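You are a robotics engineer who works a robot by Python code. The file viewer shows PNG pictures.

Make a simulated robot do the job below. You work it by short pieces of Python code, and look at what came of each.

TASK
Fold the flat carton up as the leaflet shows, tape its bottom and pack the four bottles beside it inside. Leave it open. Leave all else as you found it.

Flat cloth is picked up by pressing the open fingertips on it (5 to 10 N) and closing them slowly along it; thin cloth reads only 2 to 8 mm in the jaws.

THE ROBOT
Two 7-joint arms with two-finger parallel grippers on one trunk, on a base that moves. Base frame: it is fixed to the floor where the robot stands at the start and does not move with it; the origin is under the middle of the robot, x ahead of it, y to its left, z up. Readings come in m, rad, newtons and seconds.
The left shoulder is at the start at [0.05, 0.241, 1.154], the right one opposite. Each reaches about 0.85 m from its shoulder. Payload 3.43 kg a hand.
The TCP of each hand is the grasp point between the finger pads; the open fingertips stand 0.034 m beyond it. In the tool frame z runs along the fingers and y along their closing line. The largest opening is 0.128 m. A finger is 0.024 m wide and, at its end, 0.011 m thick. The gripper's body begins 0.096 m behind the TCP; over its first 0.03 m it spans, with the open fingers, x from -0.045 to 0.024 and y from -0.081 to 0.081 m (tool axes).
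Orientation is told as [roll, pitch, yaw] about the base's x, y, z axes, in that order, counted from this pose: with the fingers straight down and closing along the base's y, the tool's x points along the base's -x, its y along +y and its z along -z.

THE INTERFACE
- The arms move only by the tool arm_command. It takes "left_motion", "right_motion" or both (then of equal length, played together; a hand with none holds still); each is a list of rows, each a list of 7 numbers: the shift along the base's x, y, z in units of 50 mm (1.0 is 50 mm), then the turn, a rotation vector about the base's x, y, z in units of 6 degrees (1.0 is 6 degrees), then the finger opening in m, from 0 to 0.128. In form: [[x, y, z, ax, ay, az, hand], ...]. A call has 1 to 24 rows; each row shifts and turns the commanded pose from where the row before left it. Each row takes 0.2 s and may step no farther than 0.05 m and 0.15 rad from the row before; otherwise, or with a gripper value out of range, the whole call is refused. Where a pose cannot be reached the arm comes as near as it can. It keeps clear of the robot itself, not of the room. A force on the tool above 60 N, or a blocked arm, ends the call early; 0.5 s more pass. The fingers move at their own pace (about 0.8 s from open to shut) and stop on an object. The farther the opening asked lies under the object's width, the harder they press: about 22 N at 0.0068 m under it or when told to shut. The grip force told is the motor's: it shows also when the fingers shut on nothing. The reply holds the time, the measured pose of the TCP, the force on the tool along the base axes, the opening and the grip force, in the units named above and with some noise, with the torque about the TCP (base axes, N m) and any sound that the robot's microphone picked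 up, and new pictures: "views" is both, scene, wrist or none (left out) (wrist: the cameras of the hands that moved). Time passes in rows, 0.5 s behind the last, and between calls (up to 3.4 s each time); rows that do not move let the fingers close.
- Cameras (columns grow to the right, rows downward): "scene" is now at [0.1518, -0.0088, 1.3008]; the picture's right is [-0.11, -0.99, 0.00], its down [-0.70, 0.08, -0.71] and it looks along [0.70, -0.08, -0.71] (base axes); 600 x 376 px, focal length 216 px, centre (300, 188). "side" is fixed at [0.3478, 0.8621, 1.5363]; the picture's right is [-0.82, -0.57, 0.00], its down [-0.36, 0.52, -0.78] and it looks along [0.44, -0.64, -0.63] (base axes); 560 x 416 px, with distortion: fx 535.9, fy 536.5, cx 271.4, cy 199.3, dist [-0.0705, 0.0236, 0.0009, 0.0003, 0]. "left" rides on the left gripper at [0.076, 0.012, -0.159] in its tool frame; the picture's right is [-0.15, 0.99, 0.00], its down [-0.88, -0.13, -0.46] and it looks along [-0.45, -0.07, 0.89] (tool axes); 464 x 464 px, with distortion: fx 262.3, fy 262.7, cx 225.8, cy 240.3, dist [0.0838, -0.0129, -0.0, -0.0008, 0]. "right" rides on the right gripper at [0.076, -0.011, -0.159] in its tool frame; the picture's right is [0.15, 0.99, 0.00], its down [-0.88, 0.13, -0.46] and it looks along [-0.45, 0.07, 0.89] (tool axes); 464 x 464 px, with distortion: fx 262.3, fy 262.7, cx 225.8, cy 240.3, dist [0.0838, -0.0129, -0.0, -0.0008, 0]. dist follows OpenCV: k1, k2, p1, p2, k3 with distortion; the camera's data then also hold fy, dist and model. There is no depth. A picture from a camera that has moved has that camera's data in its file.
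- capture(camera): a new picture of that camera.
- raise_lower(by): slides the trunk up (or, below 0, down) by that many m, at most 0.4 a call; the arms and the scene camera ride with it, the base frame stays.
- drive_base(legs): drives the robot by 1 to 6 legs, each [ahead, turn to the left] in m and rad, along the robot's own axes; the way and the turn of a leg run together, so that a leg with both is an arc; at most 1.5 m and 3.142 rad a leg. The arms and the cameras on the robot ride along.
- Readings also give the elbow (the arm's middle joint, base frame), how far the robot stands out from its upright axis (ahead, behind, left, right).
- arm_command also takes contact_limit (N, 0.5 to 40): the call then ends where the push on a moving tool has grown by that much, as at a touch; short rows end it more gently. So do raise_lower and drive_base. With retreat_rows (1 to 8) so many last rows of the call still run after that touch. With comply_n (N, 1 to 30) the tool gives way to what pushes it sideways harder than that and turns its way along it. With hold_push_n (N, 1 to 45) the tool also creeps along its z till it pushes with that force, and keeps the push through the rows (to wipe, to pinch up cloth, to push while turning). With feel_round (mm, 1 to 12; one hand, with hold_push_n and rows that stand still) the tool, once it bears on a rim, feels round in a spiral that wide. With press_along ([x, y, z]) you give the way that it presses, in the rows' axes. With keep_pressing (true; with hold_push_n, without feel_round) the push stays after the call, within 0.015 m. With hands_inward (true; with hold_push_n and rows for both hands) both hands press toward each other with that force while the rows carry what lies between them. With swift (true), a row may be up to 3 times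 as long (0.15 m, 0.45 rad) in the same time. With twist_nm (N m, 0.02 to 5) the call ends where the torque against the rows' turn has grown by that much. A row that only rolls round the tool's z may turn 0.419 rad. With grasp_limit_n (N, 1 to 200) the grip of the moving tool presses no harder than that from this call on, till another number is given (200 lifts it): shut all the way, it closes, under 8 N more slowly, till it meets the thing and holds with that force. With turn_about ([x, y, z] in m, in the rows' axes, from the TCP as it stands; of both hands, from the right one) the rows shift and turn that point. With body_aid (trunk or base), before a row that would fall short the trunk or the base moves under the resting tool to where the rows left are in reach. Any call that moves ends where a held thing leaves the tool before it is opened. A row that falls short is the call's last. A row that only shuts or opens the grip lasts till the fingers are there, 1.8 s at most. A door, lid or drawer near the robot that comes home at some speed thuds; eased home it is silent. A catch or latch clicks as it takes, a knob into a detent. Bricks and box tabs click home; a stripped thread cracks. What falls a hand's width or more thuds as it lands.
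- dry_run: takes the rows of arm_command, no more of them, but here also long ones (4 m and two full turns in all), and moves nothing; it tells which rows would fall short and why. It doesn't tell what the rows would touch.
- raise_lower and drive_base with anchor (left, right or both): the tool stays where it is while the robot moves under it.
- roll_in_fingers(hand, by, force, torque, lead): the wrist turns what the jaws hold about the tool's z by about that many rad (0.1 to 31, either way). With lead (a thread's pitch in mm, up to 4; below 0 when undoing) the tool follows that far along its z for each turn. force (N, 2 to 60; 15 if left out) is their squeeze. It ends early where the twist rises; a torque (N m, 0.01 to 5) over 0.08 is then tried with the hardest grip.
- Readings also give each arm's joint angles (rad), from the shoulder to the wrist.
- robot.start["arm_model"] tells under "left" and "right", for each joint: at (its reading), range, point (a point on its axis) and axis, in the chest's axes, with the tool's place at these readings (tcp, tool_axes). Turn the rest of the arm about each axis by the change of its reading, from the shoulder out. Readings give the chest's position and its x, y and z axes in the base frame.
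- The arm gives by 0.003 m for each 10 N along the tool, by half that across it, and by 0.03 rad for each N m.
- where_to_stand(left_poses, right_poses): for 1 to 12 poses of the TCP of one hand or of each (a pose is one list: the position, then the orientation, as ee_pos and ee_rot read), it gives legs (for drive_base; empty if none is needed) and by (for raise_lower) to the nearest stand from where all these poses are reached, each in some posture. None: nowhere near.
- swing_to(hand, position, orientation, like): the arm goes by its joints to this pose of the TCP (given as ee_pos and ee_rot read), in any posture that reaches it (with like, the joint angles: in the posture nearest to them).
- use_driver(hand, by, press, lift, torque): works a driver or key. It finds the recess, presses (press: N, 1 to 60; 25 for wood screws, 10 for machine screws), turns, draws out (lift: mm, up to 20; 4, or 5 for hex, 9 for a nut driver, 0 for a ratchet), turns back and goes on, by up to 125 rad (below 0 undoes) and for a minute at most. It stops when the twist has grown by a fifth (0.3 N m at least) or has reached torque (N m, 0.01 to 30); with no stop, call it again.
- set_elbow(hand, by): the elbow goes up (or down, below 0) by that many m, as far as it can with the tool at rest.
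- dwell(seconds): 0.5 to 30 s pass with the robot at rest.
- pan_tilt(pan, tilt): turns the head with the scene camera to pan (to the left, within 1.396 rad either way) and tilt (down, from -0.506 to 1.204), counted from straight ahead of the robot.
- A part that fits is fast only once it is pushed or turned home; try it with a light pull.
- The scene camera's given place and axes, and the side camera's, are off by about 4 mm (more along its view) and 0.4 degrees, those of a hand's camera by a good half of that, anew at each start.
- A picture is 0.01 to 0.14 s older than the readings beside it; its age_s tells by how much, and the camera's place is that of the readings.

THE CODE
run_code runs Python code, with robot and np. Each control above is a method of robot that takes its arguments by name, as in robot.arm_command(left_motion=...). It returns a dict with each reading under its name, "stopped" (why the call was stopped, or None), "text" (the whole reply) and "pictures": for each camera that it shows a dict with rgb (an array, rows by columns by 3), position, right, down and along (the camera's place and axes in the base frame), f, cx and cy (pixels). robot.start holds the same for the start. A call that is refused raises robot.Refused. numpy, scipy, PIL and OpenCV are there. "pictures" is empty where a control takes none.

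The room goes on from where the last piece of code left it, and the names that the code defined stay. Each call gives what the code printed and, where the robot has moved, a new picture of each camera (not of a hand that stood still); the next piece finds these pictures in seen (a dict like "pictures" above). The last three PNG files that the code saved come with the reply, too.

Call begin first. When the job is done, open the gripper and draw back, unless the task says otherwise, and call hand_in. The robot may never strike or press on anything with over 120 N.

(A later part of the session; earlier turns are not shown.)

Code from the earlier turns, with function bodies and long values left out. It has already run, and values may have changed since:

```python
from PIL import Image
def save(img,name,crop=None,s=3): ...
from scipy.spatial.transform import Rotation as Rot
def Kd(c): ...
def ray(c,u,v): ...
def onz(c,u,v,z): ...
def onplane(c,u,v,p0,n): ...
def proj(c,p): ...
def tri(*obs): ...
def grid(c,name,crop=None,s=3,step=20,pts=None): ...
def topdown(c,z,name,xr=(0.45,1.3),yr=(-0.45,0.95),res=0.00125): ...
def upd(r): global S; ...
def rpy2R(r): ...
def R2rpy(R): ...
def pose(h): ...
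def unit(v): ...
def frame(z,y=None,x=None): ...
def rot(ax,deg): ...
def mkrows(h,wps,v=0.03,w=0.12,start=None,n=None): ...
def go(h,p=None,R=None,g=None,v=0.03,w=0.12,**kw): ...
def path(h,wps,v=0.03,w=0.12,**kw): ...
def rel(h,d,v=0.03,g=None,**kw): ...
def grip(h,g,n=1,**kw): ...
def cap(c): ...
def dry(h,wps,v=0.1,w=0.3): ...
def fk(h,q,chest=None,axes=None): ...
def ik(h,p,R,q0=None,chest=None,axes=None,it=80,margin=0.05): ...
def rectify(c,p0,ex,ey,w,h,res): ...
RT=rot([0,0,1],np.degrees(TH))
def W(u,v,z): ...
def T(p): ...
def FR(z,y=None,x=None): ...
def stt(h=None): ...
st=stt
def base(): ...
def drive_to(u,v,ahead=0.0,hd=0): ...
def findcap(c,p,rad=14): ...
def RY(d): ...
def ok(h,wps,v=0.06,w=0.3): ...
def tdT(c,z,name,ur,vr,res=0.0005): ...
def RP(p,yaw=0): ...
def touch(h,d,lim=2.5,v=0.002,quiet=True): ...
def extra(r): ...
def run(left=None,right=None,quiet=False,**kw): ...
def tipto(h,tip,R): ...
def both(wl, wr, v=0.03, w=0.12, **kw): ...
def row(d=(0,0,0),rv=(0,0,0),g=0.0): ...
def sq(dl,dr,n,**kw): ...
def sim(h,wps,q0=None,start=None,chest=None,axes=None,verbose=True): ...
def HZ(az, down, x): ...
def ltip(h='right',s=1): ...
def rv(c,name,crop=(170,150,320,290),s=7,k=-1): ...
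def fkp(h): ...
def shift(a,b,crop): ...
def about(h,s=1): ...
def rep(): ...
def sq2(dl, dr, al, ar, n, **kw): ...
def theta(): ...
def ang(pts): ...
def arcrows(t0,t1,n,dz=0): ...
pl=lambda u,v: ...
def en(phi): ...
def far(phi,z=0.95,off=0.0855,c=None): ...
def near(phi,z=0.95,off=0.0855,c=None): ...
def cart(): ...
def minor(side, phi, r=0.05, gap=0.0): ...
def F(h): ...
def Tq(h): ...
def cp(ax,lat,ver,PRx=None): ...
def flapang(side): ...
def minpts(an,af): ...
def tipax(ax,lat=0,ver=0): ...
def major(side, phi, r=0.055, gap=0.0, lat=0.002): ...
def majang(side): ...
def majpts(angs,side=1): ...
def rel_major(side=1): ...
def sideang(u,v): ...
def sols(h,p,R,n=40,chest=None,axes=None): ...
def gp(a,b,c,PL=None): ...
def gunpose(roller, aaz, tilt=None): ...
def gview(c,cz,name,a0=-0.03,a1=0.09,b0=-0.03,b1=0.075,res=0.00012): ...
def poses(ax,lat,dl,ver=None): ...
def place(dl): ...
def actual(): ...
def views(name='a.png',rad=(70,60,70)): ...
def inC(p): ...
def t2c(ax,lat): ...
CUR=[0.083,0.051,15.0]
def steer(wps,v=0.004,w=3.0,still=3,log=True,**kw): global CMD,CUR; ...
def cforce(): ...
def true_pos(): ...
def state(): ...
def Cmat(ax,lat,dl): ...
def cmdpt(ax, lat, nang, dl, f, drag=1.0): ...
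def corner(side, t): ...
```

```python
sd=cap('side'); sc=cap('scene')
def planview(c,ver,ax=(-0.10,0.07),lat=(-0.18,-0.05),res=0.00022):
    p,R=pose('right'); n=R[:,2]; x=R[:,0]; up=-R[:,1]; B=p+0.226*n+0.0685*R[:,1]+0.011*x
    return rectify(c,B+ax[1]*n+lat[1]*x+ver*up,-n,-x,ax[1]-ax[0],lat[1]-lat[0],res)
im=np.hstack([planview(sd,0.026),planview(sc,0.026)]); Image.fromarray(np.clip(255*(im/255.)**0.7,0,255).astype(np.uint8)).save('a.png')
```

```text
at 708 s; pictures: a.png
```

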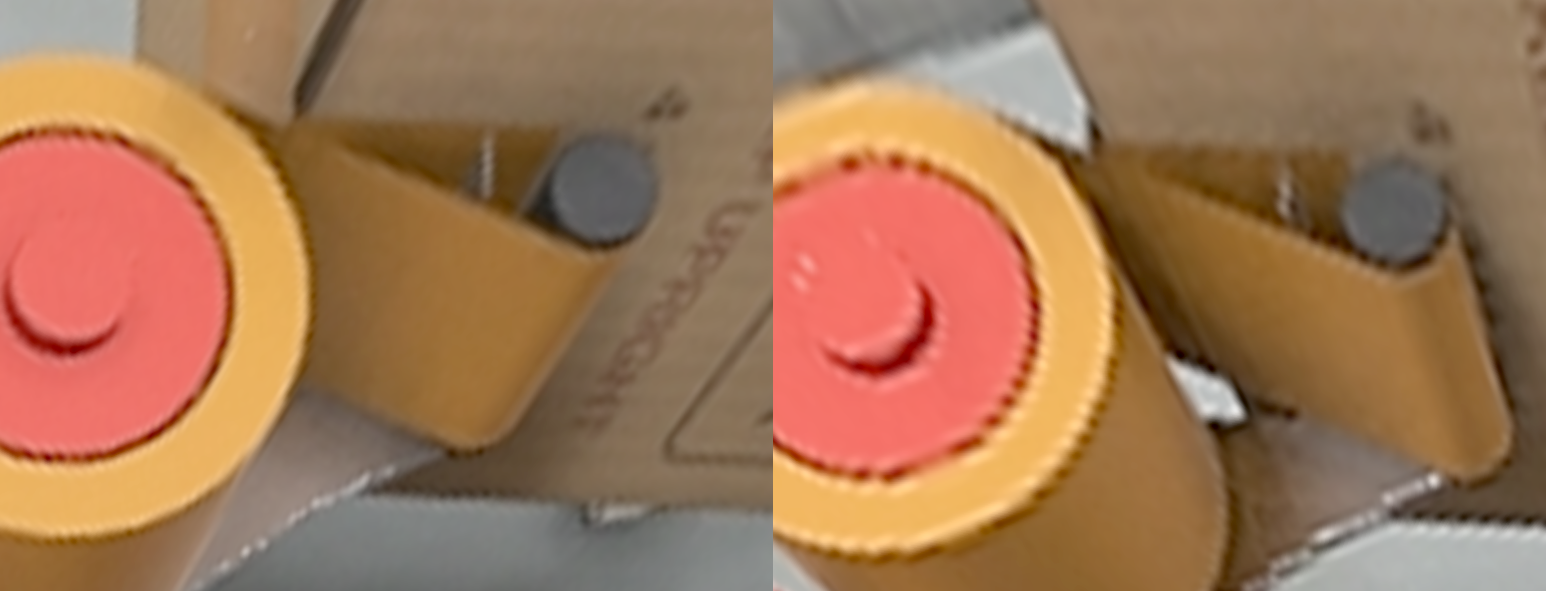

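```python
def heard(r):
    return [x.strip() for l in r['text'].split('\n') if l.startswith('heard') for x in l.split(':')[1].split(',')]
for ax,dl,f in [(-0.058,39,3.5),(-0.056,35,4),(-0.054,32,4.5)]:
    r=steer([cmdpt(ax,-0.0865,90,dl,f,0.0)],v=0.002,w=1.0)
    if [k for k in heard(r) if k!='rip']: break
sd=cap('side'); sc=cap('scene')
im=np.hstack([planview(sd,0.026),planview(sc,0.026)]); Image.fromarray(np.clip(255*(im/255.)**0.7,0,255).astype(np.uint8)).save('a.png')
```

```text
cmd [-0.055 -0.075 39.   ] is [-0.0619 -0.0844 -0.0019] 40.6 F on carton(ax,lat,ver) [0.3 4.3 0. ] Tr [-0.17 -0.27 -0.67] Tl [ 0.37  0.24 -0.79] w 0.022 0.0029
  >> heard: snap
cmd [-0.052 -0.073 35.   ] is [-0.0597 -0.0871 -0.0022] 36.8 F on carton(ax,lat,ver) [ 0.3  4.5 -0.1] Tr [-0.2  -0.36 -0.8 ] Tl [ 0.31  0.28 -0.8 ] w 0.022 0.003
at 711 s; pictures: scene, right, left, side, a.png
```

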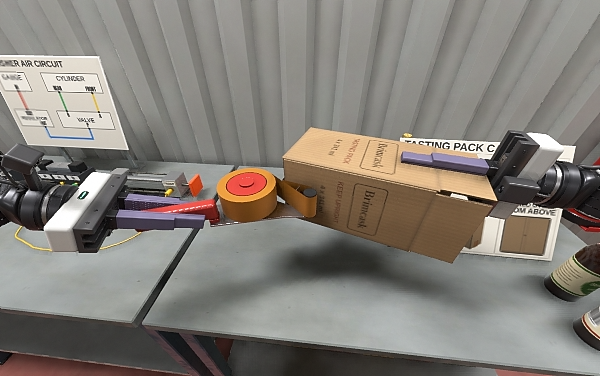

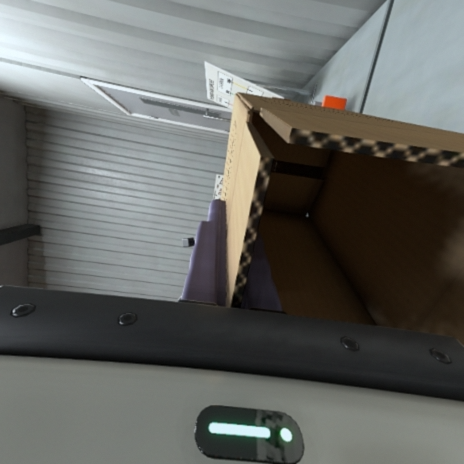

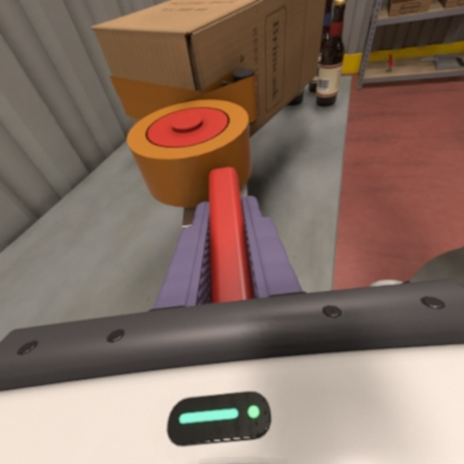

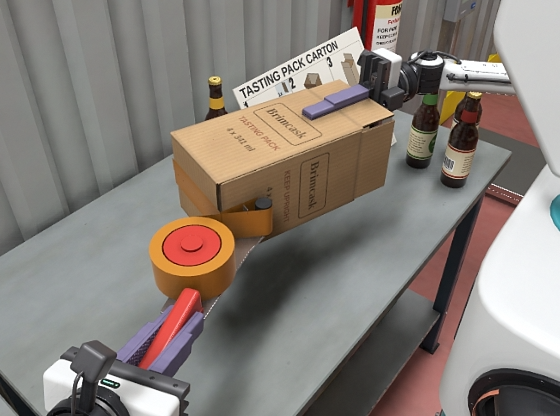

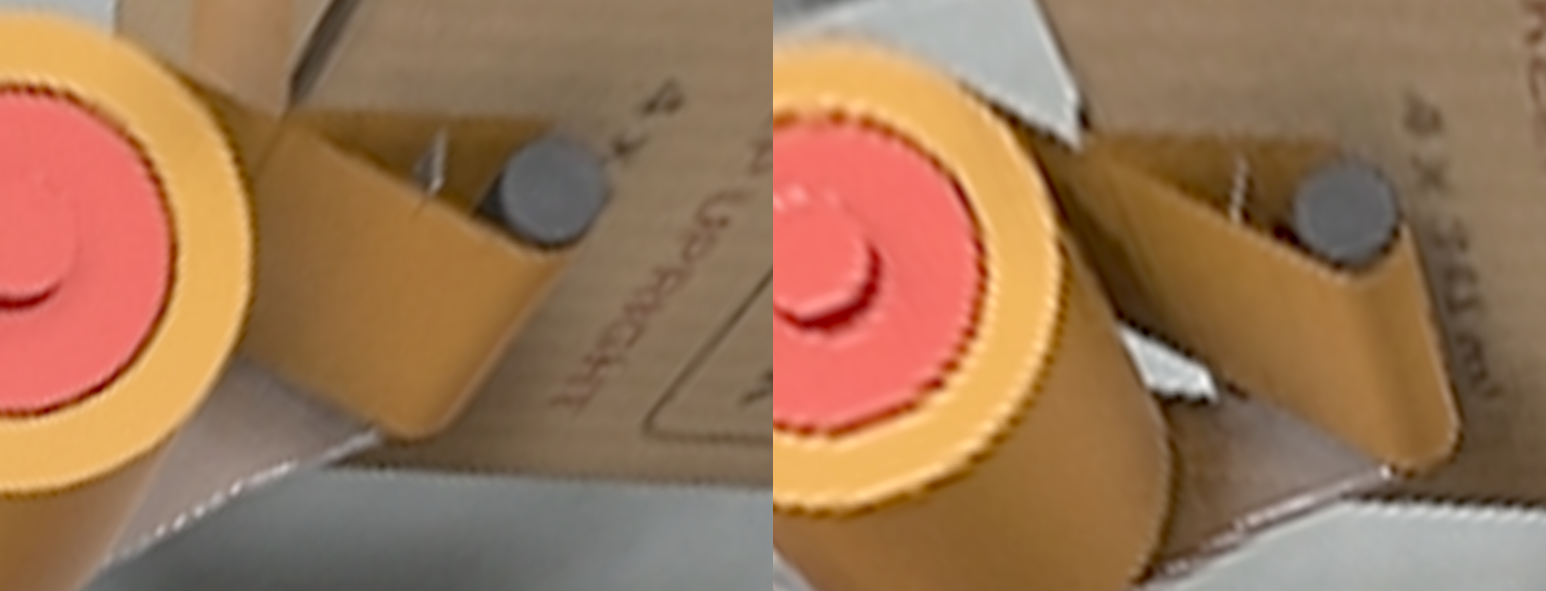

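```python
steer([(-0.056,-0.09,38),(-0.056,-0.11,48)],v=0.003,w=2)
views('b.png')
steer([(0.0,-0.135,45),(0.05,-0.13,35)],v=0.008,w=3)
sd=cap('side'); sc=cap('scene'); cl=cap('left')
save(sd,'a.png',(140,100,340,260),5)
```

```text
cmd [-0.056 -0.11  48.   ] is [-0.0554 -0.1105 -0.0033] 49.6 F on carton(ax,lat,ver) [-0.  -0.  -0.1] Tr [-0.06  0.05 -0.02] Tl [0.34 0.27 0.01] w 0.022 0.0029
cmd [ 0.05 -0.13 35.  ] is [ 0.0527 -0.1278 -0.0011] 36.9 F on carton(ax,lat,ver) [-0.2 -0.  -0.1] Tr [-0.15  0.05 -0.01] Tl [ 0.37  0.23 -0.01] w 0.022 0.0029
at 718 s; pictures: scene, left, side, b.png, a.png
```

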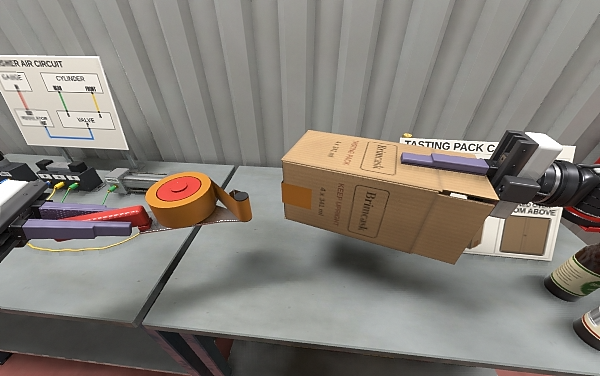

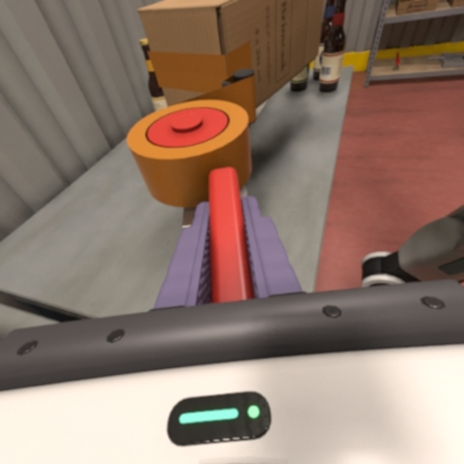

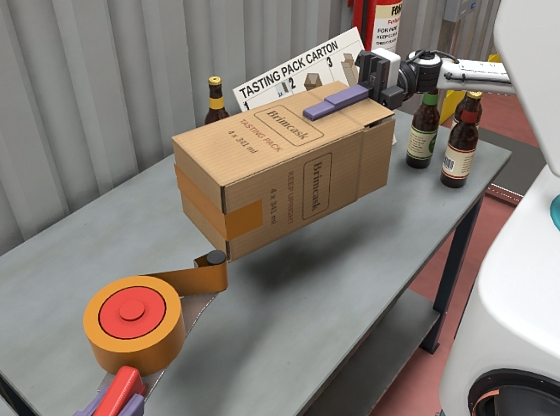

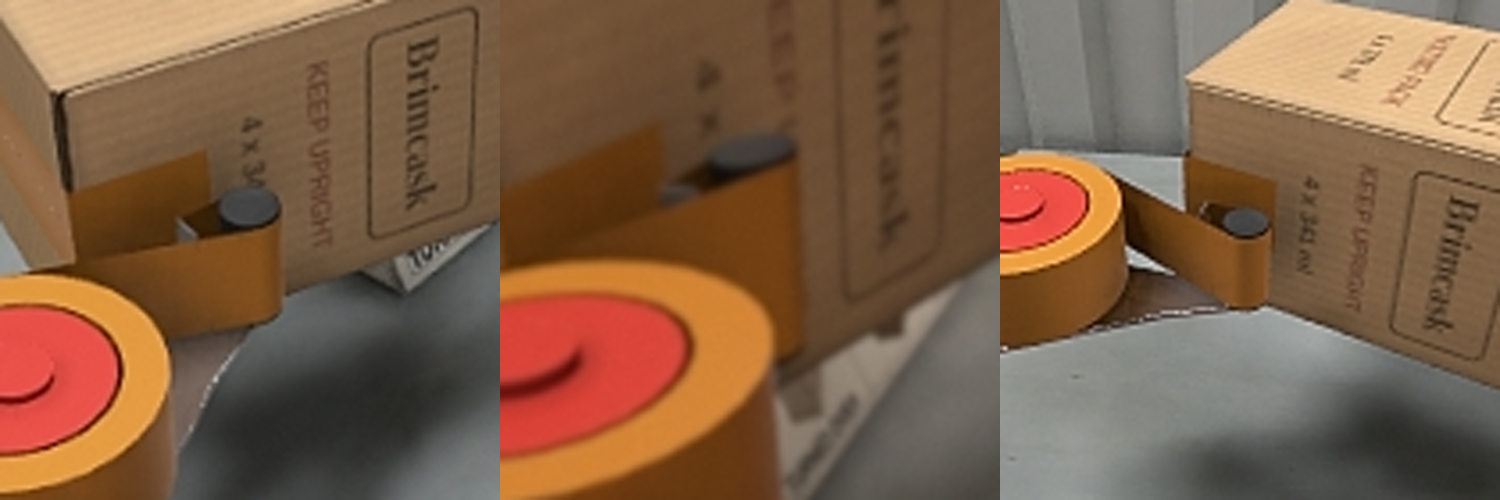

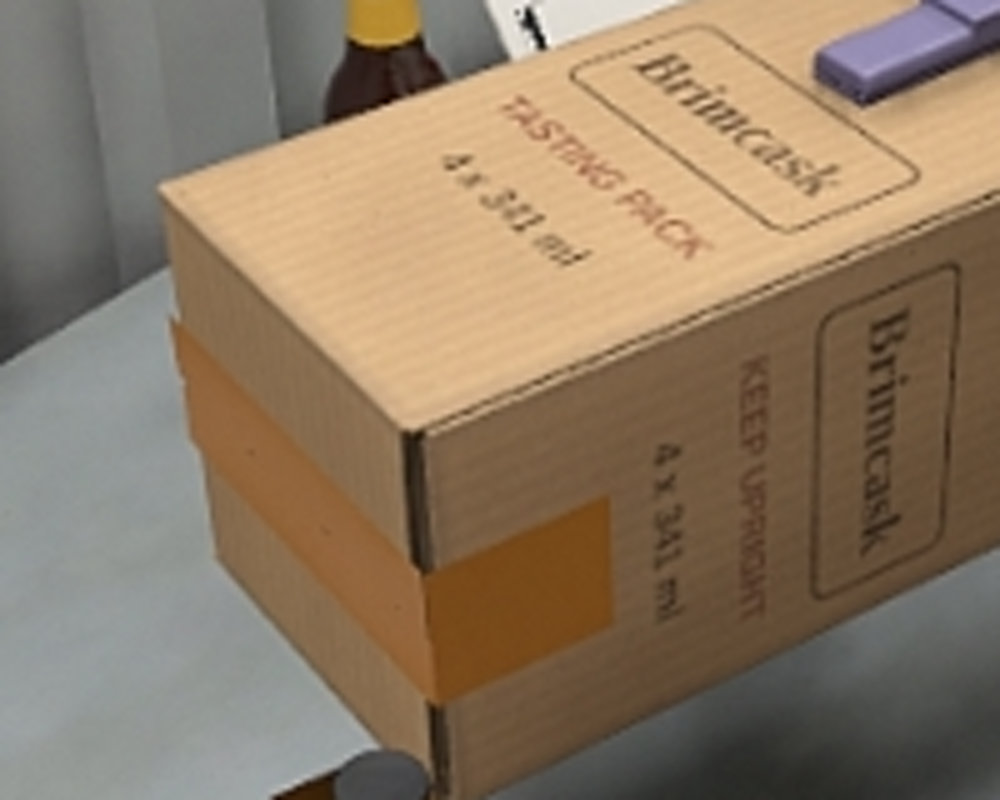

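```python
VER=-0.004
steer([(0.06,-0.06,25),(0.06,0.05,5),(0.05,0.115,-12),(0.0,0.118,-22),(-0.052,0.112,-25)],v=0.012,w=2.5)
views()
```

```text
cmd [ -0.052   0.112 -25.   ] is [-0.0541  0.1133  0.0005] -23.1 F on carton(ax,lat,ver) [-0.1 -0.1  0.3] Tr [-0.11 -0.02 -0.01] Tl [ 0.43  0.04 -0.01] w 0.022 0.0029
at 727 s; pictures: scene, right, left, side, a.png
```

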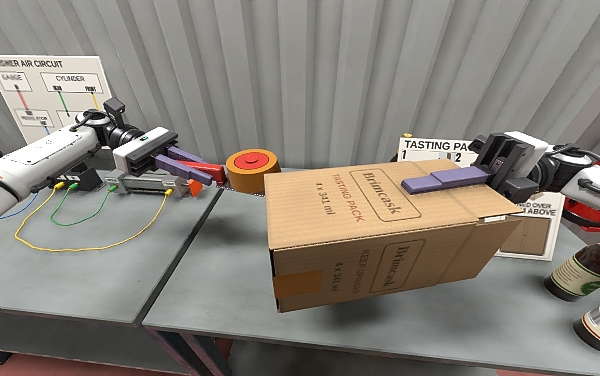

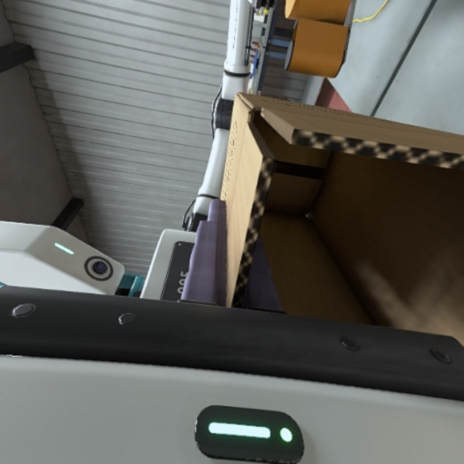

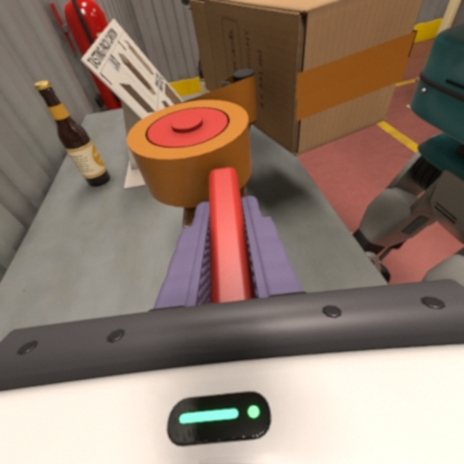

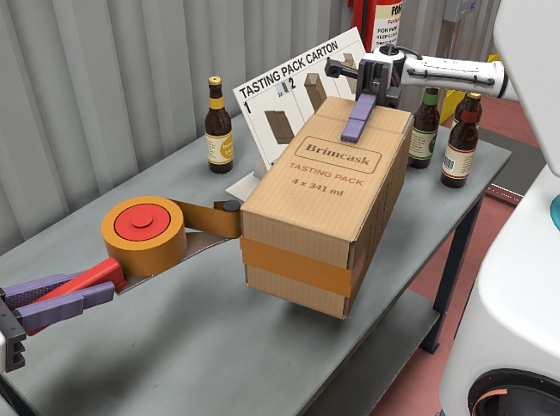

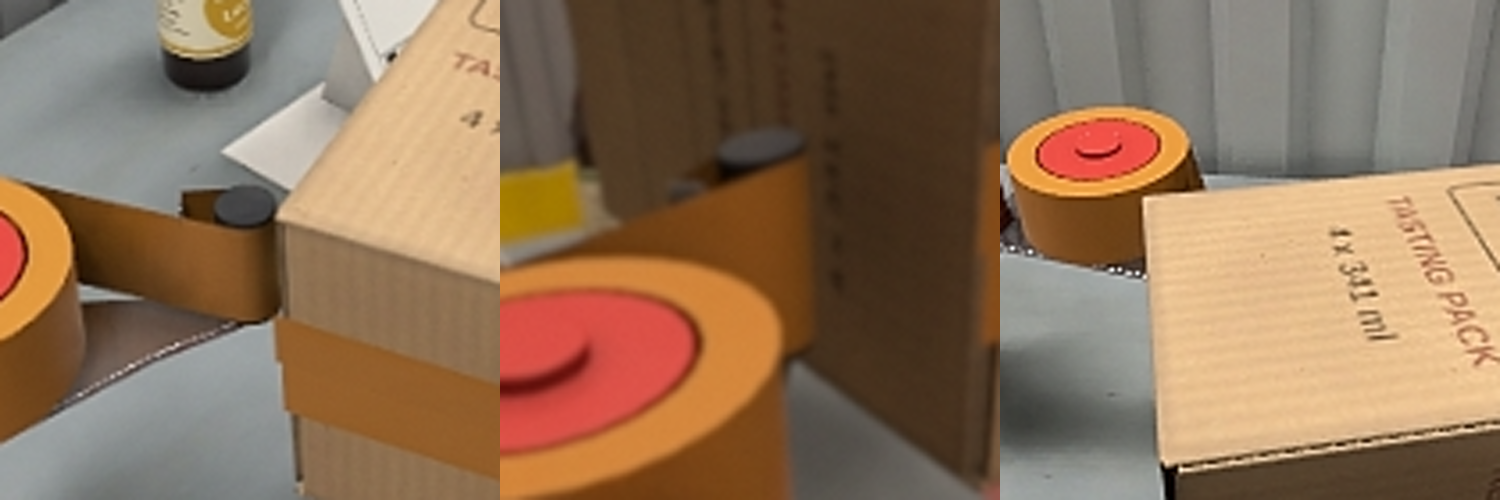

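```python
steer([(-0.052,0.092,-25)],v=0.004)
for f in (2,4,5.5):
    steer([cmdpt(-0.052,0.0865,-90,-25,f,0.0)],v=0.002)
for ax in (-0.04,-0.026,-0.012):
    steer([cmdpt(ax,0.0865,-90,-25,5,1.0)],v=0.002)
views()
```

```text
cmd [ -0.052   0.092 -25.   ] is [-0.0533  0.0941  0.0004] -23.0 F on carton(ax,lat,ver) [-0.3  0.2 -0.3] Tr [-0.11 -0.02  0.  ] Tl [0.42 0.05 0.01] w 0.022 0.0029
cmd [ -0.051   0.078 -25.   ] is [-0.0545  0.0857  0.0002] -23.2 F on carton(ax,lat,ver) [-0.1 -1.9  0.5] Tr [-0.1   0.08  0.39] Tl [0.47 0.08 0.42] w 0.022 0.0029
  >> heard: rip
cmd [ -0.048   0.071 -25.   ] is [-0.0523  0.0877  0.0019] -23.0 F on carton(ax,lat,ver) [ 0.4 -3.7  1. ] Tr [-0.1   0.19  0.68] Tl [0.46 0.13 0.79] w 0.022 0.0029
cmd [ -0.045   0.065 -25.   ] is [-0.0525  0.0856  0.0013] -23.3 F on carton(ax,lat,ver) [ 0.8 -4.8  0.2] Tr [-0.07  0.26  0.92] Tl [0.46 0.1  0.98] w 0.022 0.003
  >> heard: rip
cmd [ -0.032   0.064 -25.   ] is [-0.0393  0.0821  0.0021] -23.4 F on carton(ax,lat,ver) [ 0.2 -4.6  0.6] Tr [-0.13  0.22  0.86] Tl [0.41 0.12 0.88] w 0.022 0.0029
cmd [ -0.018   0.063 -25.   ] is [-0.0246  0.0798  0.0022] -23.4 F on carton(ax,lat,ver) [ 0.6 -4.1 -0.4] Tr [-0.14  0.19  0.86] Tl [0.46 0.13 0.85] w 0.022 0.003
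  >> heard: rip
cmd [ -0.004   0.062 -25.   ] is [-0.0107  0.0794  0.0019] -23.4 F on carton(ax,lat,ver) [ 0.4 -3.5 -0.9] Tr [-0.1   0.17  0.89] Tl [0.44 0.09 0.78] w 0.022 0.003
at 741 s; pictures: scene, left, side, a.png
```

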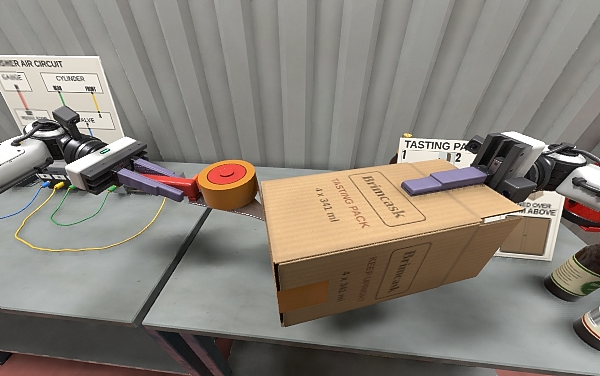

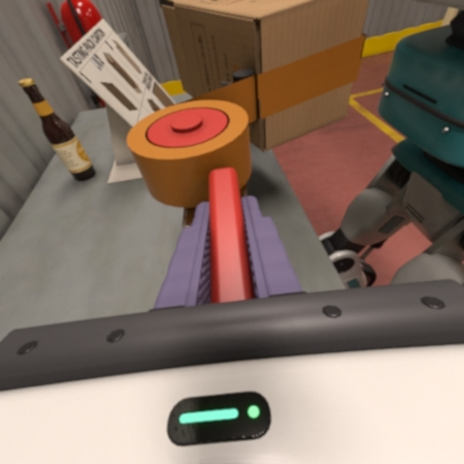

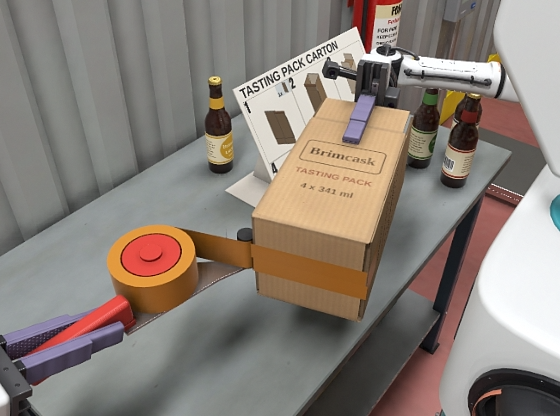

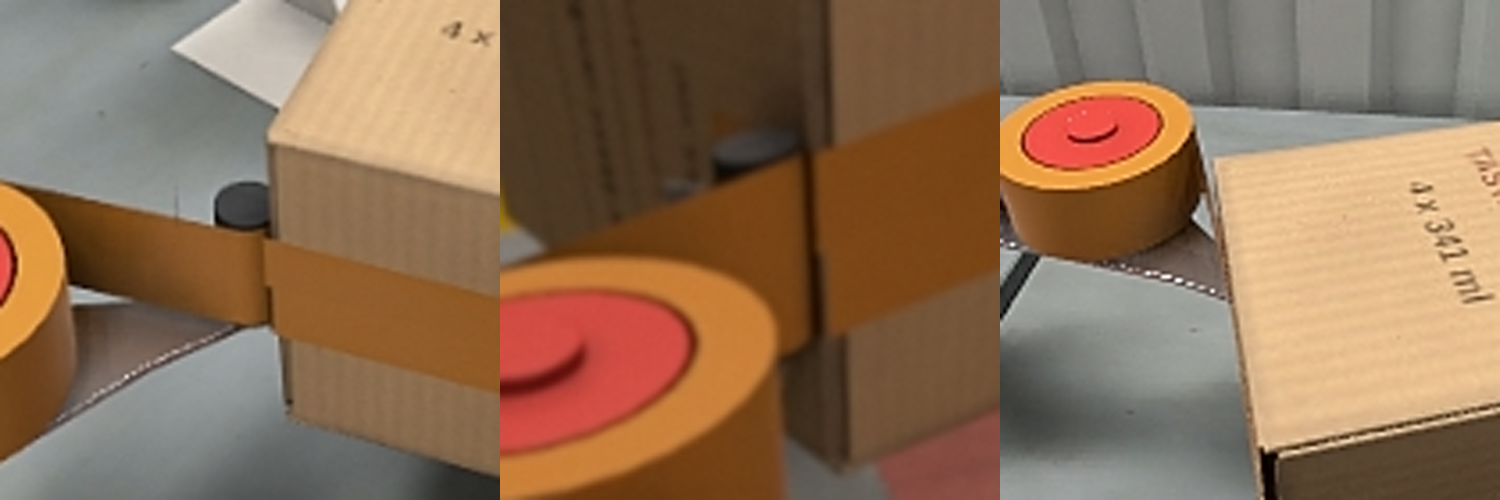

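```python
YAW=-0.033
_cmdpt=cmdpt
def cmdy(ax,lat,nang,dl,f,drag=1.0):
    return _cmdpt(ax-YAW*lat,lat+YAW*(ax+0.23),nang,dl,f,drag)
for t,dl,f in [(-90,-24,3.5),(-65,-19,3.5),(-40,-12,4),(-15,-4,5)]:
    ax,lat=corner(-1,-t); steer([cmdy(ax,lat,t,dl,f)],v=0.002,w=1.2)
for l,dl in [(0.06,3),(0.035,10),(0.01,17),(-0.015,24),(-0.04,31)]:
    steer([cmdy(0.011,l,0,dl,7.5)],v=0.003,w=1.5)
views()
```

```text
cmd [  0.003   0.061 -24.   ] is [-0.0062  0.0755  0.0007] -23.0 F on carton(ax,lat,ver) [-0.3 -3.8  0.2] Tr [-0.1   0.2   0.91] Tl [0.44 0.08 0.79] w 0.022 0.003
  >> heard: rip
cmd [  0.007   0.06  -19.   ] is [0.0064 0.069  0.0014] -17.5 F on carton(ax,lat,ver) [-2.7 -3.6  0.2] Tr [-0.31  0.12  0.53] Tl [0.33 0.09 0.34] w 0.022 0.0029
cmd [  0.009   0.058 -12.   ] is [0.0111 0.0666 0.0046] -10.1 F on carton(ax,lat,ver) [-3.3 -3.2  0.3] Tr [-0.32  0.09  0.49] Tl [0.36 0.14 0.37] w 0.022 0.0029
cmd [ 0.008  0.058 -4.   ] is [0.0122 0.0542 0.0017] -2.5 F on carton(ax,lat,ver) [-3.4 -0.3  0.2] Tr [-0.29 -0.03 -0.24] Tl [ 0.4   0.09 -0.11] w 0.022 0.0029
  >> heard: rip
cmd [0.005 0.051 3.   ] is [0.0131 0.0468 0.0037] 5.7 F on carton(ax,lat,ver) [-7.7  0.2  0.1] Tr [-0.45 -0.02 -0.31] Tl [0.4  0.12 0.  ] w 0.022 0.0029
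  >> heard: rip
cmd [ 0.004  0.022 10.   ] is [0.0111 0.025  0.0026] 13.2 F on carton(ax,lat,ver) [-7.9 -0.   0.1] Tr [-0.5   0.05 -0.09] Tl [0.44 0.18 0.31] w 0.022 0.003
  >> heard: rip, rip
cmd [ 0.002 -0.006 17.   ] is [ 0.0118 -0.0014  0.0037] 20.1 F on carton(ax,lat,ver) [-7.7 -0.4 -0.9] Tr [-0.56  0.06  0.02] Tl [0.27 0.23 0.45] w 0.022 0.003
  >> heard: rip
cmd [ 0.    -0.034 24.   ] is [ 0.012  -0.0244  0.0032] 26.5 F on carton(ax,lat,ver) [-8.  -0.1 -0.7] Tr [-0.57  0.12  0.25] Tl [0.27 0.26 0.68] w 0.022 0.003
  >> heard: rip, rip
cmd [-0.003 -0.062 31.   ] is [ 0.0106 -0.051   0.0033] 33.7 F on carton(ax,lat,ver) [-8.  -0.7 -0.4] Tr [-0.57  0.15  0.59] Tl [0.29 0.26 0.96] w 0.022 0.003
at 761 s; pictures: scene, right, left, side, a.png
```

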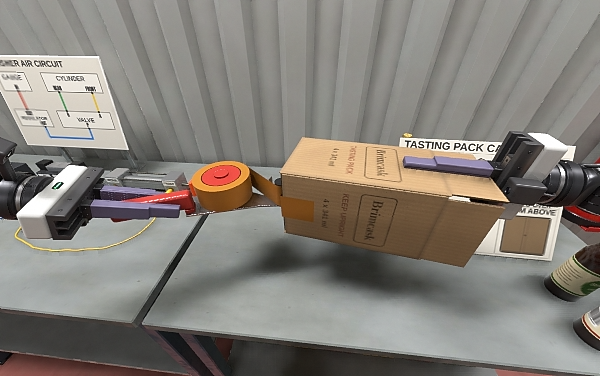

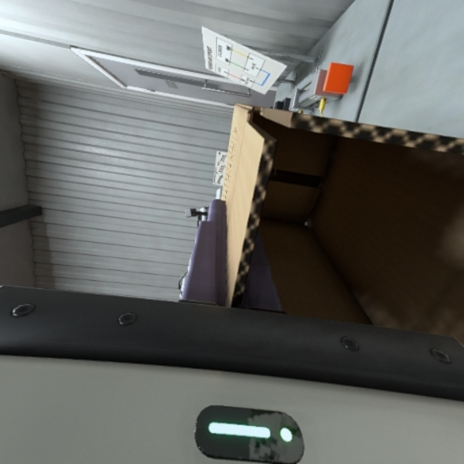

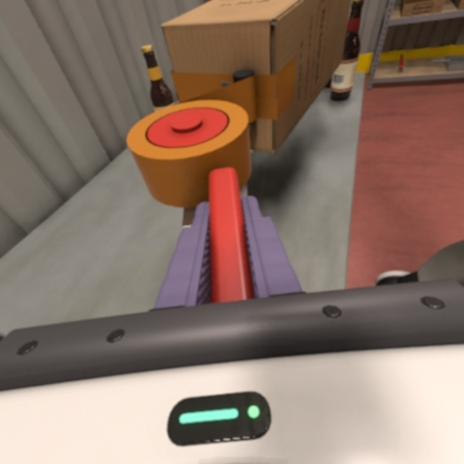

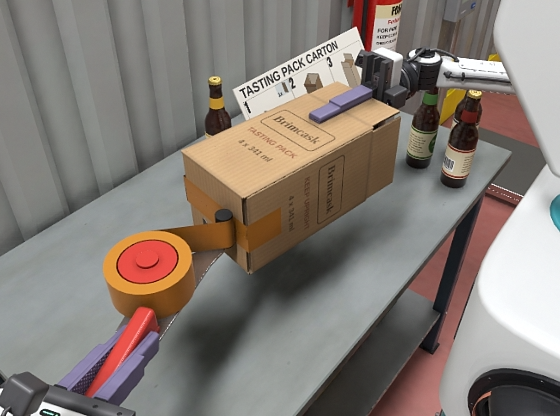

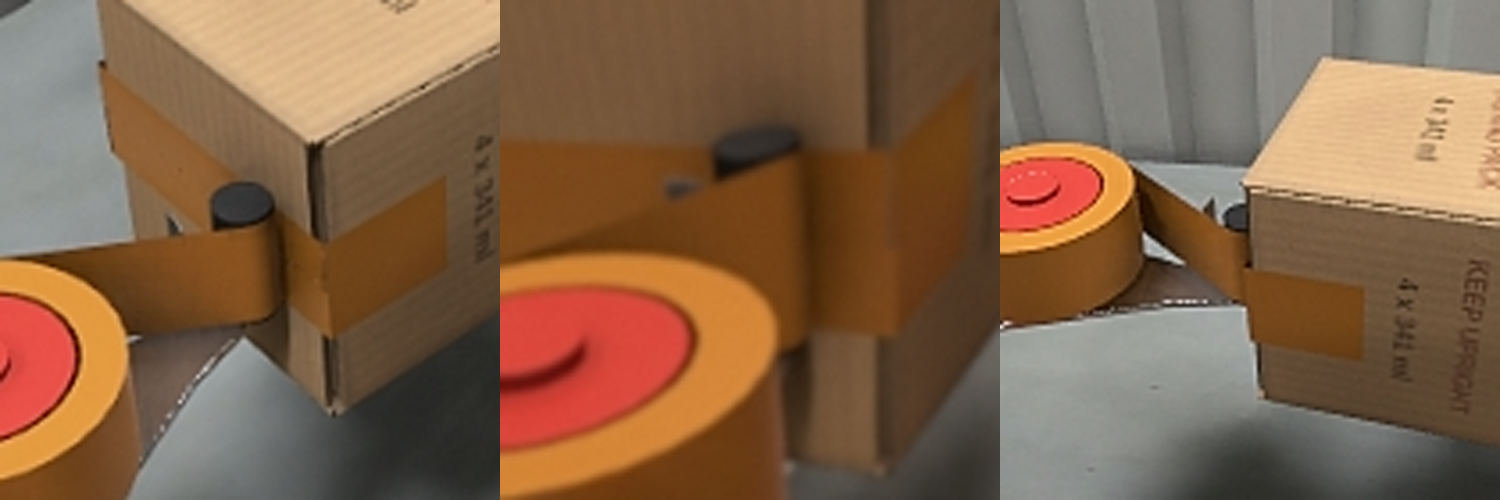

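```python
YAW=-0.048
steer([cmdy(0.011,-0.058,0,37,6.5)],v=0.003,w=1.5)
steer([cmdy(0.011,-0.068,0,42,4.5,0.5)],v=0.002,w=1.2)
o=YAW*0.23
steer([(0.002+0.004,-0.083+o,48),(-0.002+0.004,-0.083+o,54),(-0.010,-0.081+o,60)],v=0.0015,w=1.2)
for ax in (-0.02,-0.04,-0.056):
    steer([cmdy(ax,-0.0868,90,60,4.0)],v=0.002)
for ax,dl,f in [(-0.056,48,3.8),(-0.055,40,3.8),(-0.054,36,4),(-0.053,33,4.2),(-0.052,30,4.2)]:
    r=steer([cmdy(ax,-0.0865,90,dl,f,0.0)],v=0.002,w=1.2)
    if 'snap' in heard(r): break
views()
```

```text
>> heard: rip
cmd [-0.005 -0.085 37.   ] is [ 0.0101 -0.0711  0.0068] 39.8 F on carton(ax,lat,ver) [-7.6 -1.3 -0.6] Tr [-0.5   0.17  0.68] Tl [0.3  0.28 0.99] w 0.022 0.003
cmd [-0.003 -0.09  42.   ] is [-0.0056 -0.0952  0.0008] 43.6 F on carton(ax,lat,ver) [-0.5  0.9 -0.1] Tr [-0.19 -0.08 -0.31] Tl [ 0.32  0.26 -0.28] w 0.022 0.0029
cmd [-0.01  -0.092 60.   ] is [-0.0096 -0.0943  0.0017] 61.6 F on carton(ax,lat,ver) [-0.8  1.7 -0.2] Tr [-0.19 -0.08 -0.41] Tl [ 0.34  0.28 -0.23] w 0.022 0.0029
cmd [-0.022 -0.086 60.   ] is [-0.026  -0.0942 -0.0011] 61.9 F on carton(ax,lat,ver) [-0.6  3.1  0.5] Tr [-0.24 -0.22 -0.69] Tl [ 0.35  0.31 -0.43] w 0.022 0.0029
cmd [-0.042 -0.086 60.   ] is [-0.0448 -0.0931  0.0009] 61.8 F on carton(ax,lat,ver) [-0.6  3.5 -0.4] Tr [-0.24 -0.22 -0.57] Tl [ 0.31  0.37 -0.38] w 0.022 0.0029
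cmd [-0.058 -0.086 60.   ] is [-0.0605 -0.0944 -0.    ] 61.8 F on carton(ax,lat,ver) [-0.2  3.  -0.1] Tr [-0.25 -0.22 -0.56] Tl [ 0.33  0.33 -0.4 ] w 0.022 0.0029
  >> heard: snap, rip
cmd [-0.056 -0.084 48.   ] is [-0.0604 -0.093   0.0011] 50.0 F on carton(ax,lat,ver) [ 0.1  3.6 -0.5] Tr [-0.21 -0.27 -0.68] Tl [ 0.34  0.32 -0.66] w 0.022 0.0029
at 780 s; pictures: scene, right, left, side, a.png
```

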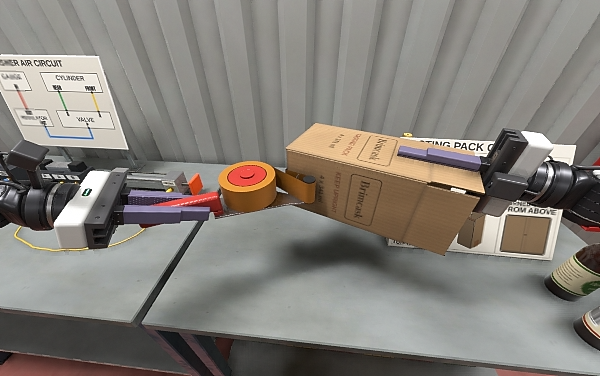

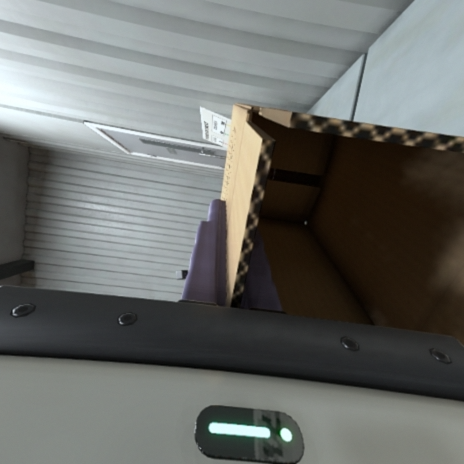

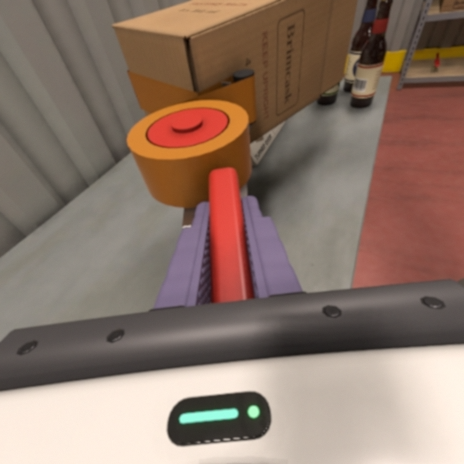

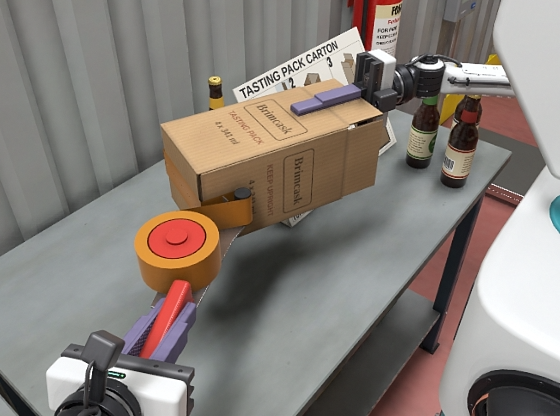

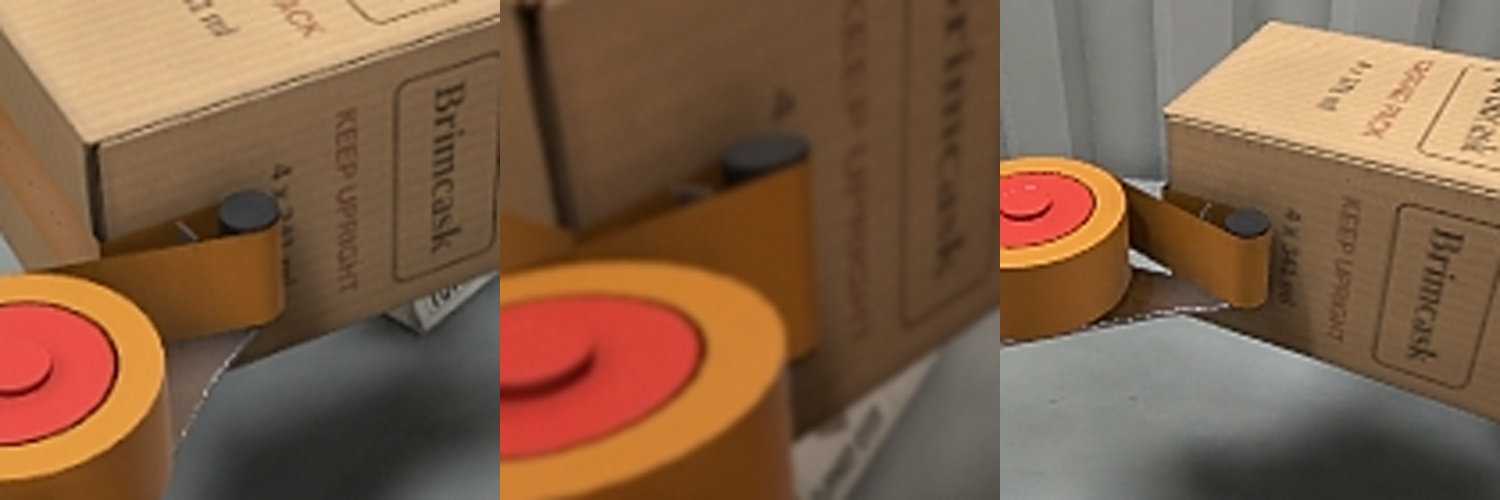

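```python
for ax,dl,f in [(-0.055,42,3.8),(-0.054,38,3.8),(-0.053,35,4),(-0.052,32,4.2)]:
    r=steer([cmdy(ax,-0.0865,90,dl,f,0.0)],v=0.002,w=1.0)
    if 'snap' in heard(r): break
c0=list(CUR)
steer([(c0[0]-0.002,c0[1]-0.018,c0[2]),(c0[0]-0.002,c0[1]-0.036,c0[2]+8)],v=0.003,w=2)
views()
```

```text
cmd [-0.055 -0.083 42.   ] is [-0.0612 -0.0943  0.0017] 43.8 F on carton(ax,lat,ver) [-1.   4.1 -0.5] Tr [-0.26 -0.29 -0.74] Tl [ 0.37  0.32 -0.77] w 0.022 0.0029
  >> heard: snap
cmd [-0.054 -0.082 38.   ] is [-0.0582 -0.0958  0.001 ] 40.4 F on carton(ax,lat,ver) [-0.5  4.9 -0.3] Tr [-0.27 -0.32 -0.84] Tl [ 0.36  0.23 -0.62] w 0.022 0.003
cmd [-0.056 -0.118 46.   ] is [-0.0577 -0.1178  0.0013] 47.5 F on carton(ax,lat,ver) [ 0.2 -0.7  0.2] Tr [-0.07  0.04  0.02] Tl [0.35 0.26 0.  ] w 0.022 0.0029
at 787 s; pictures: scene, right, left, side, a.png
```

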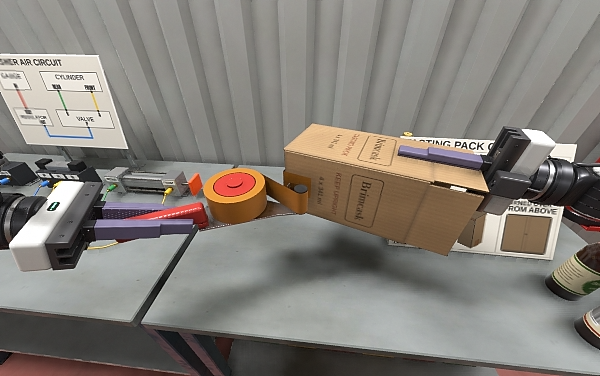

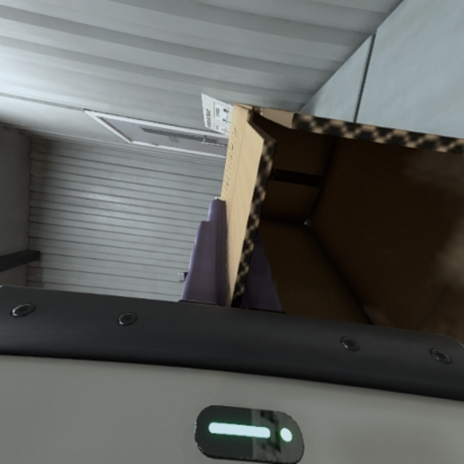

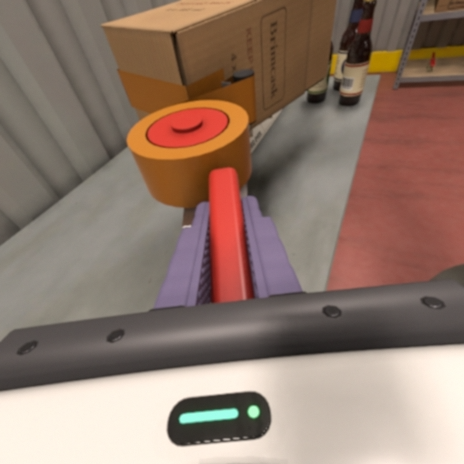

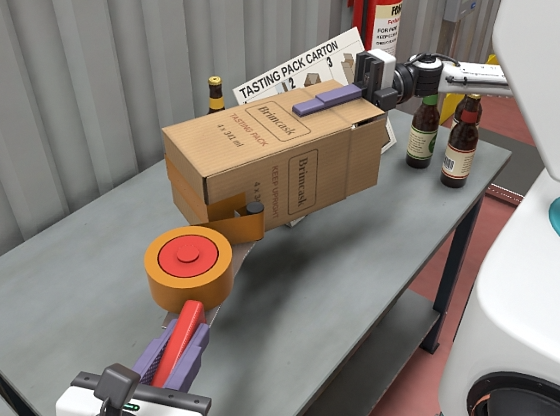

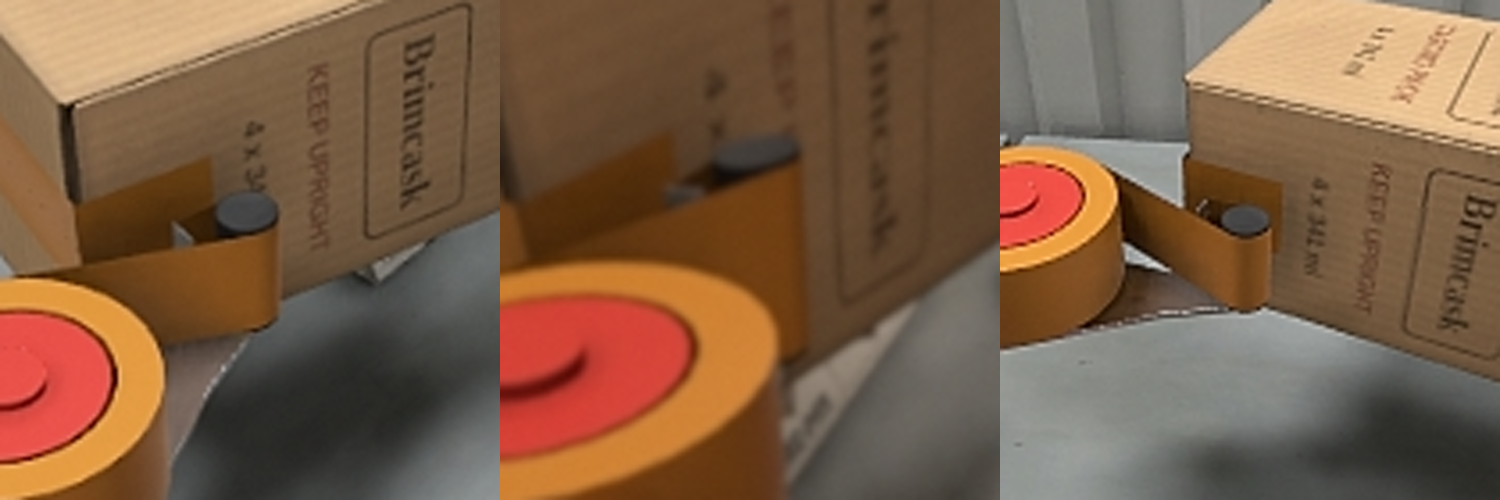

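```python
print(CUR)
st('left'); st('right')
```

```text
[np.float64(-0.05647619913675633), np.float64(-0.11819967130873962), np.float64(46.0)]
left uvz [0.5767 0.6746 1.0447] z [ 0.428 -0.836 -0.343] y [-0.89  -0.455 -0.001] F [ 0.2 -0.6 -4.6] T [0.35 0.26 0.  ] w 0.022 gf 22.6 q [ 1.08  1.81 -1.2   2.22 -0.35  0.68 -1.38]
right uvz [0.6937 0.2673 1.1158] z [0.325 0.946 0.001] y [ 0.     0.001 -1.   ] F [-1.   0.2 -1. ] T [-0.07  0.04  0.02] w 0.0029 gf 22.1 q [ 1.31  1.26 -1.33  1.83 -0.09  0.67  0.02]
at 787 s; pictures: none, as the robot has not moved
```

```python
r=steer([(0.0,-0.14,45),(0.06,-0.135,35)],v=0.008,w=3)
st('left'); st('right')
```

```text
cmd [ 0.06  -0.135 35.   ] is [ 0.0645 -0.1338  0.0028] 36.7 F on carton(ax,lat,ver) [ 0.4 -0.  -0.5] Tr [-0.13  0.02 -0.01] Tl [0.38 0.25 0.01] w 0.022 0.0029
left uvz [0.5694 0.7934 1.0433] z [ 0.358 -0.871 -0.336] y [-0.925 -0.379 -0.002] F [-0.5 -0.2 -4.1] T [0.38 0.25 0.01] w 0.022 gf 22.5 q [ 1.11  1.84 -1.27  1.82 -0.22  1.16 -1.61]
right uvz [0.6738 0.2648 1.1151] z [ 0.224  0.975 -0.001] y [ 0.002 -0.001 -1.   ] F [-0.3  0.6 -1.8] T [-0.13  0.02 -0.01] w 0.0029 gf 22.5 q [ 1.3   1.26 -1.32  1.8  -0.09  0.81  0.02]
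at 791 s; pictures: scene, right, left, side
```

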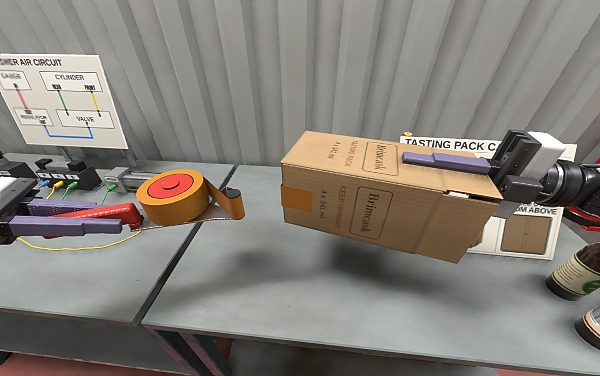

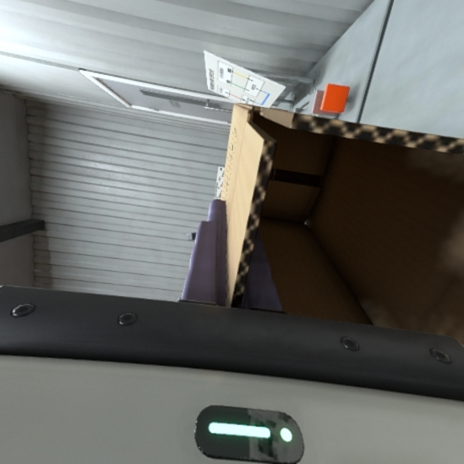

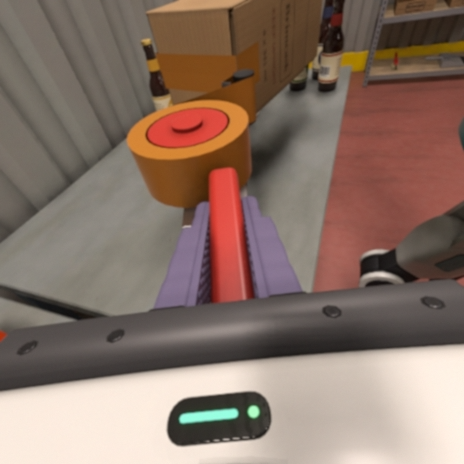

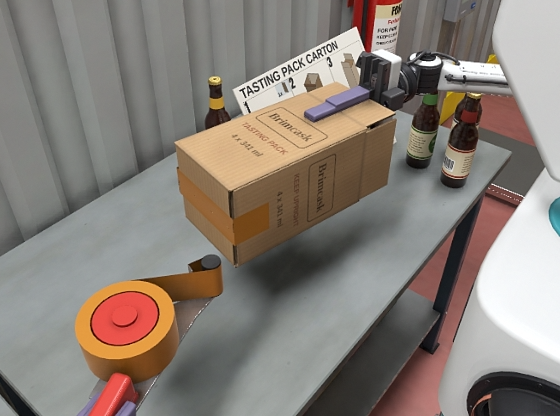

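```python
p,R=pose('right'); PR0=(p.copy(),R.copy())
R1=Rot.from_rotvec(R[:,2]*np.radians(-90)).as_matrix()@R
print(np.round(RT.T@R1,2))
wps=[(W(0.64,0.265,1.12),R),(W(0.62,0.265,1.10),R1)]
sim('right',wps); ok('right',wps)
```

```text
[[-0.    0.97  0.22]
 [ 0.   -0.22  0.97]
 [ 1.    0.   -0.  ]]
[ 1.29  1.36 -1.31  1.94 -0.07  0.77  0.01] err 0.000 elbow [ 0.32 -0.11  1.12] wrist [0.59 0.04 1.12]
[ 1.03  1.4  -1.1   2.01 -0.08  0.76 -1.61] err 0.000 elbow [ 0.31 -0.11  1.11] wrist [0.57 0.04 1.1 ]
every row is in reach
at 791 s; pictures: scene, side
```

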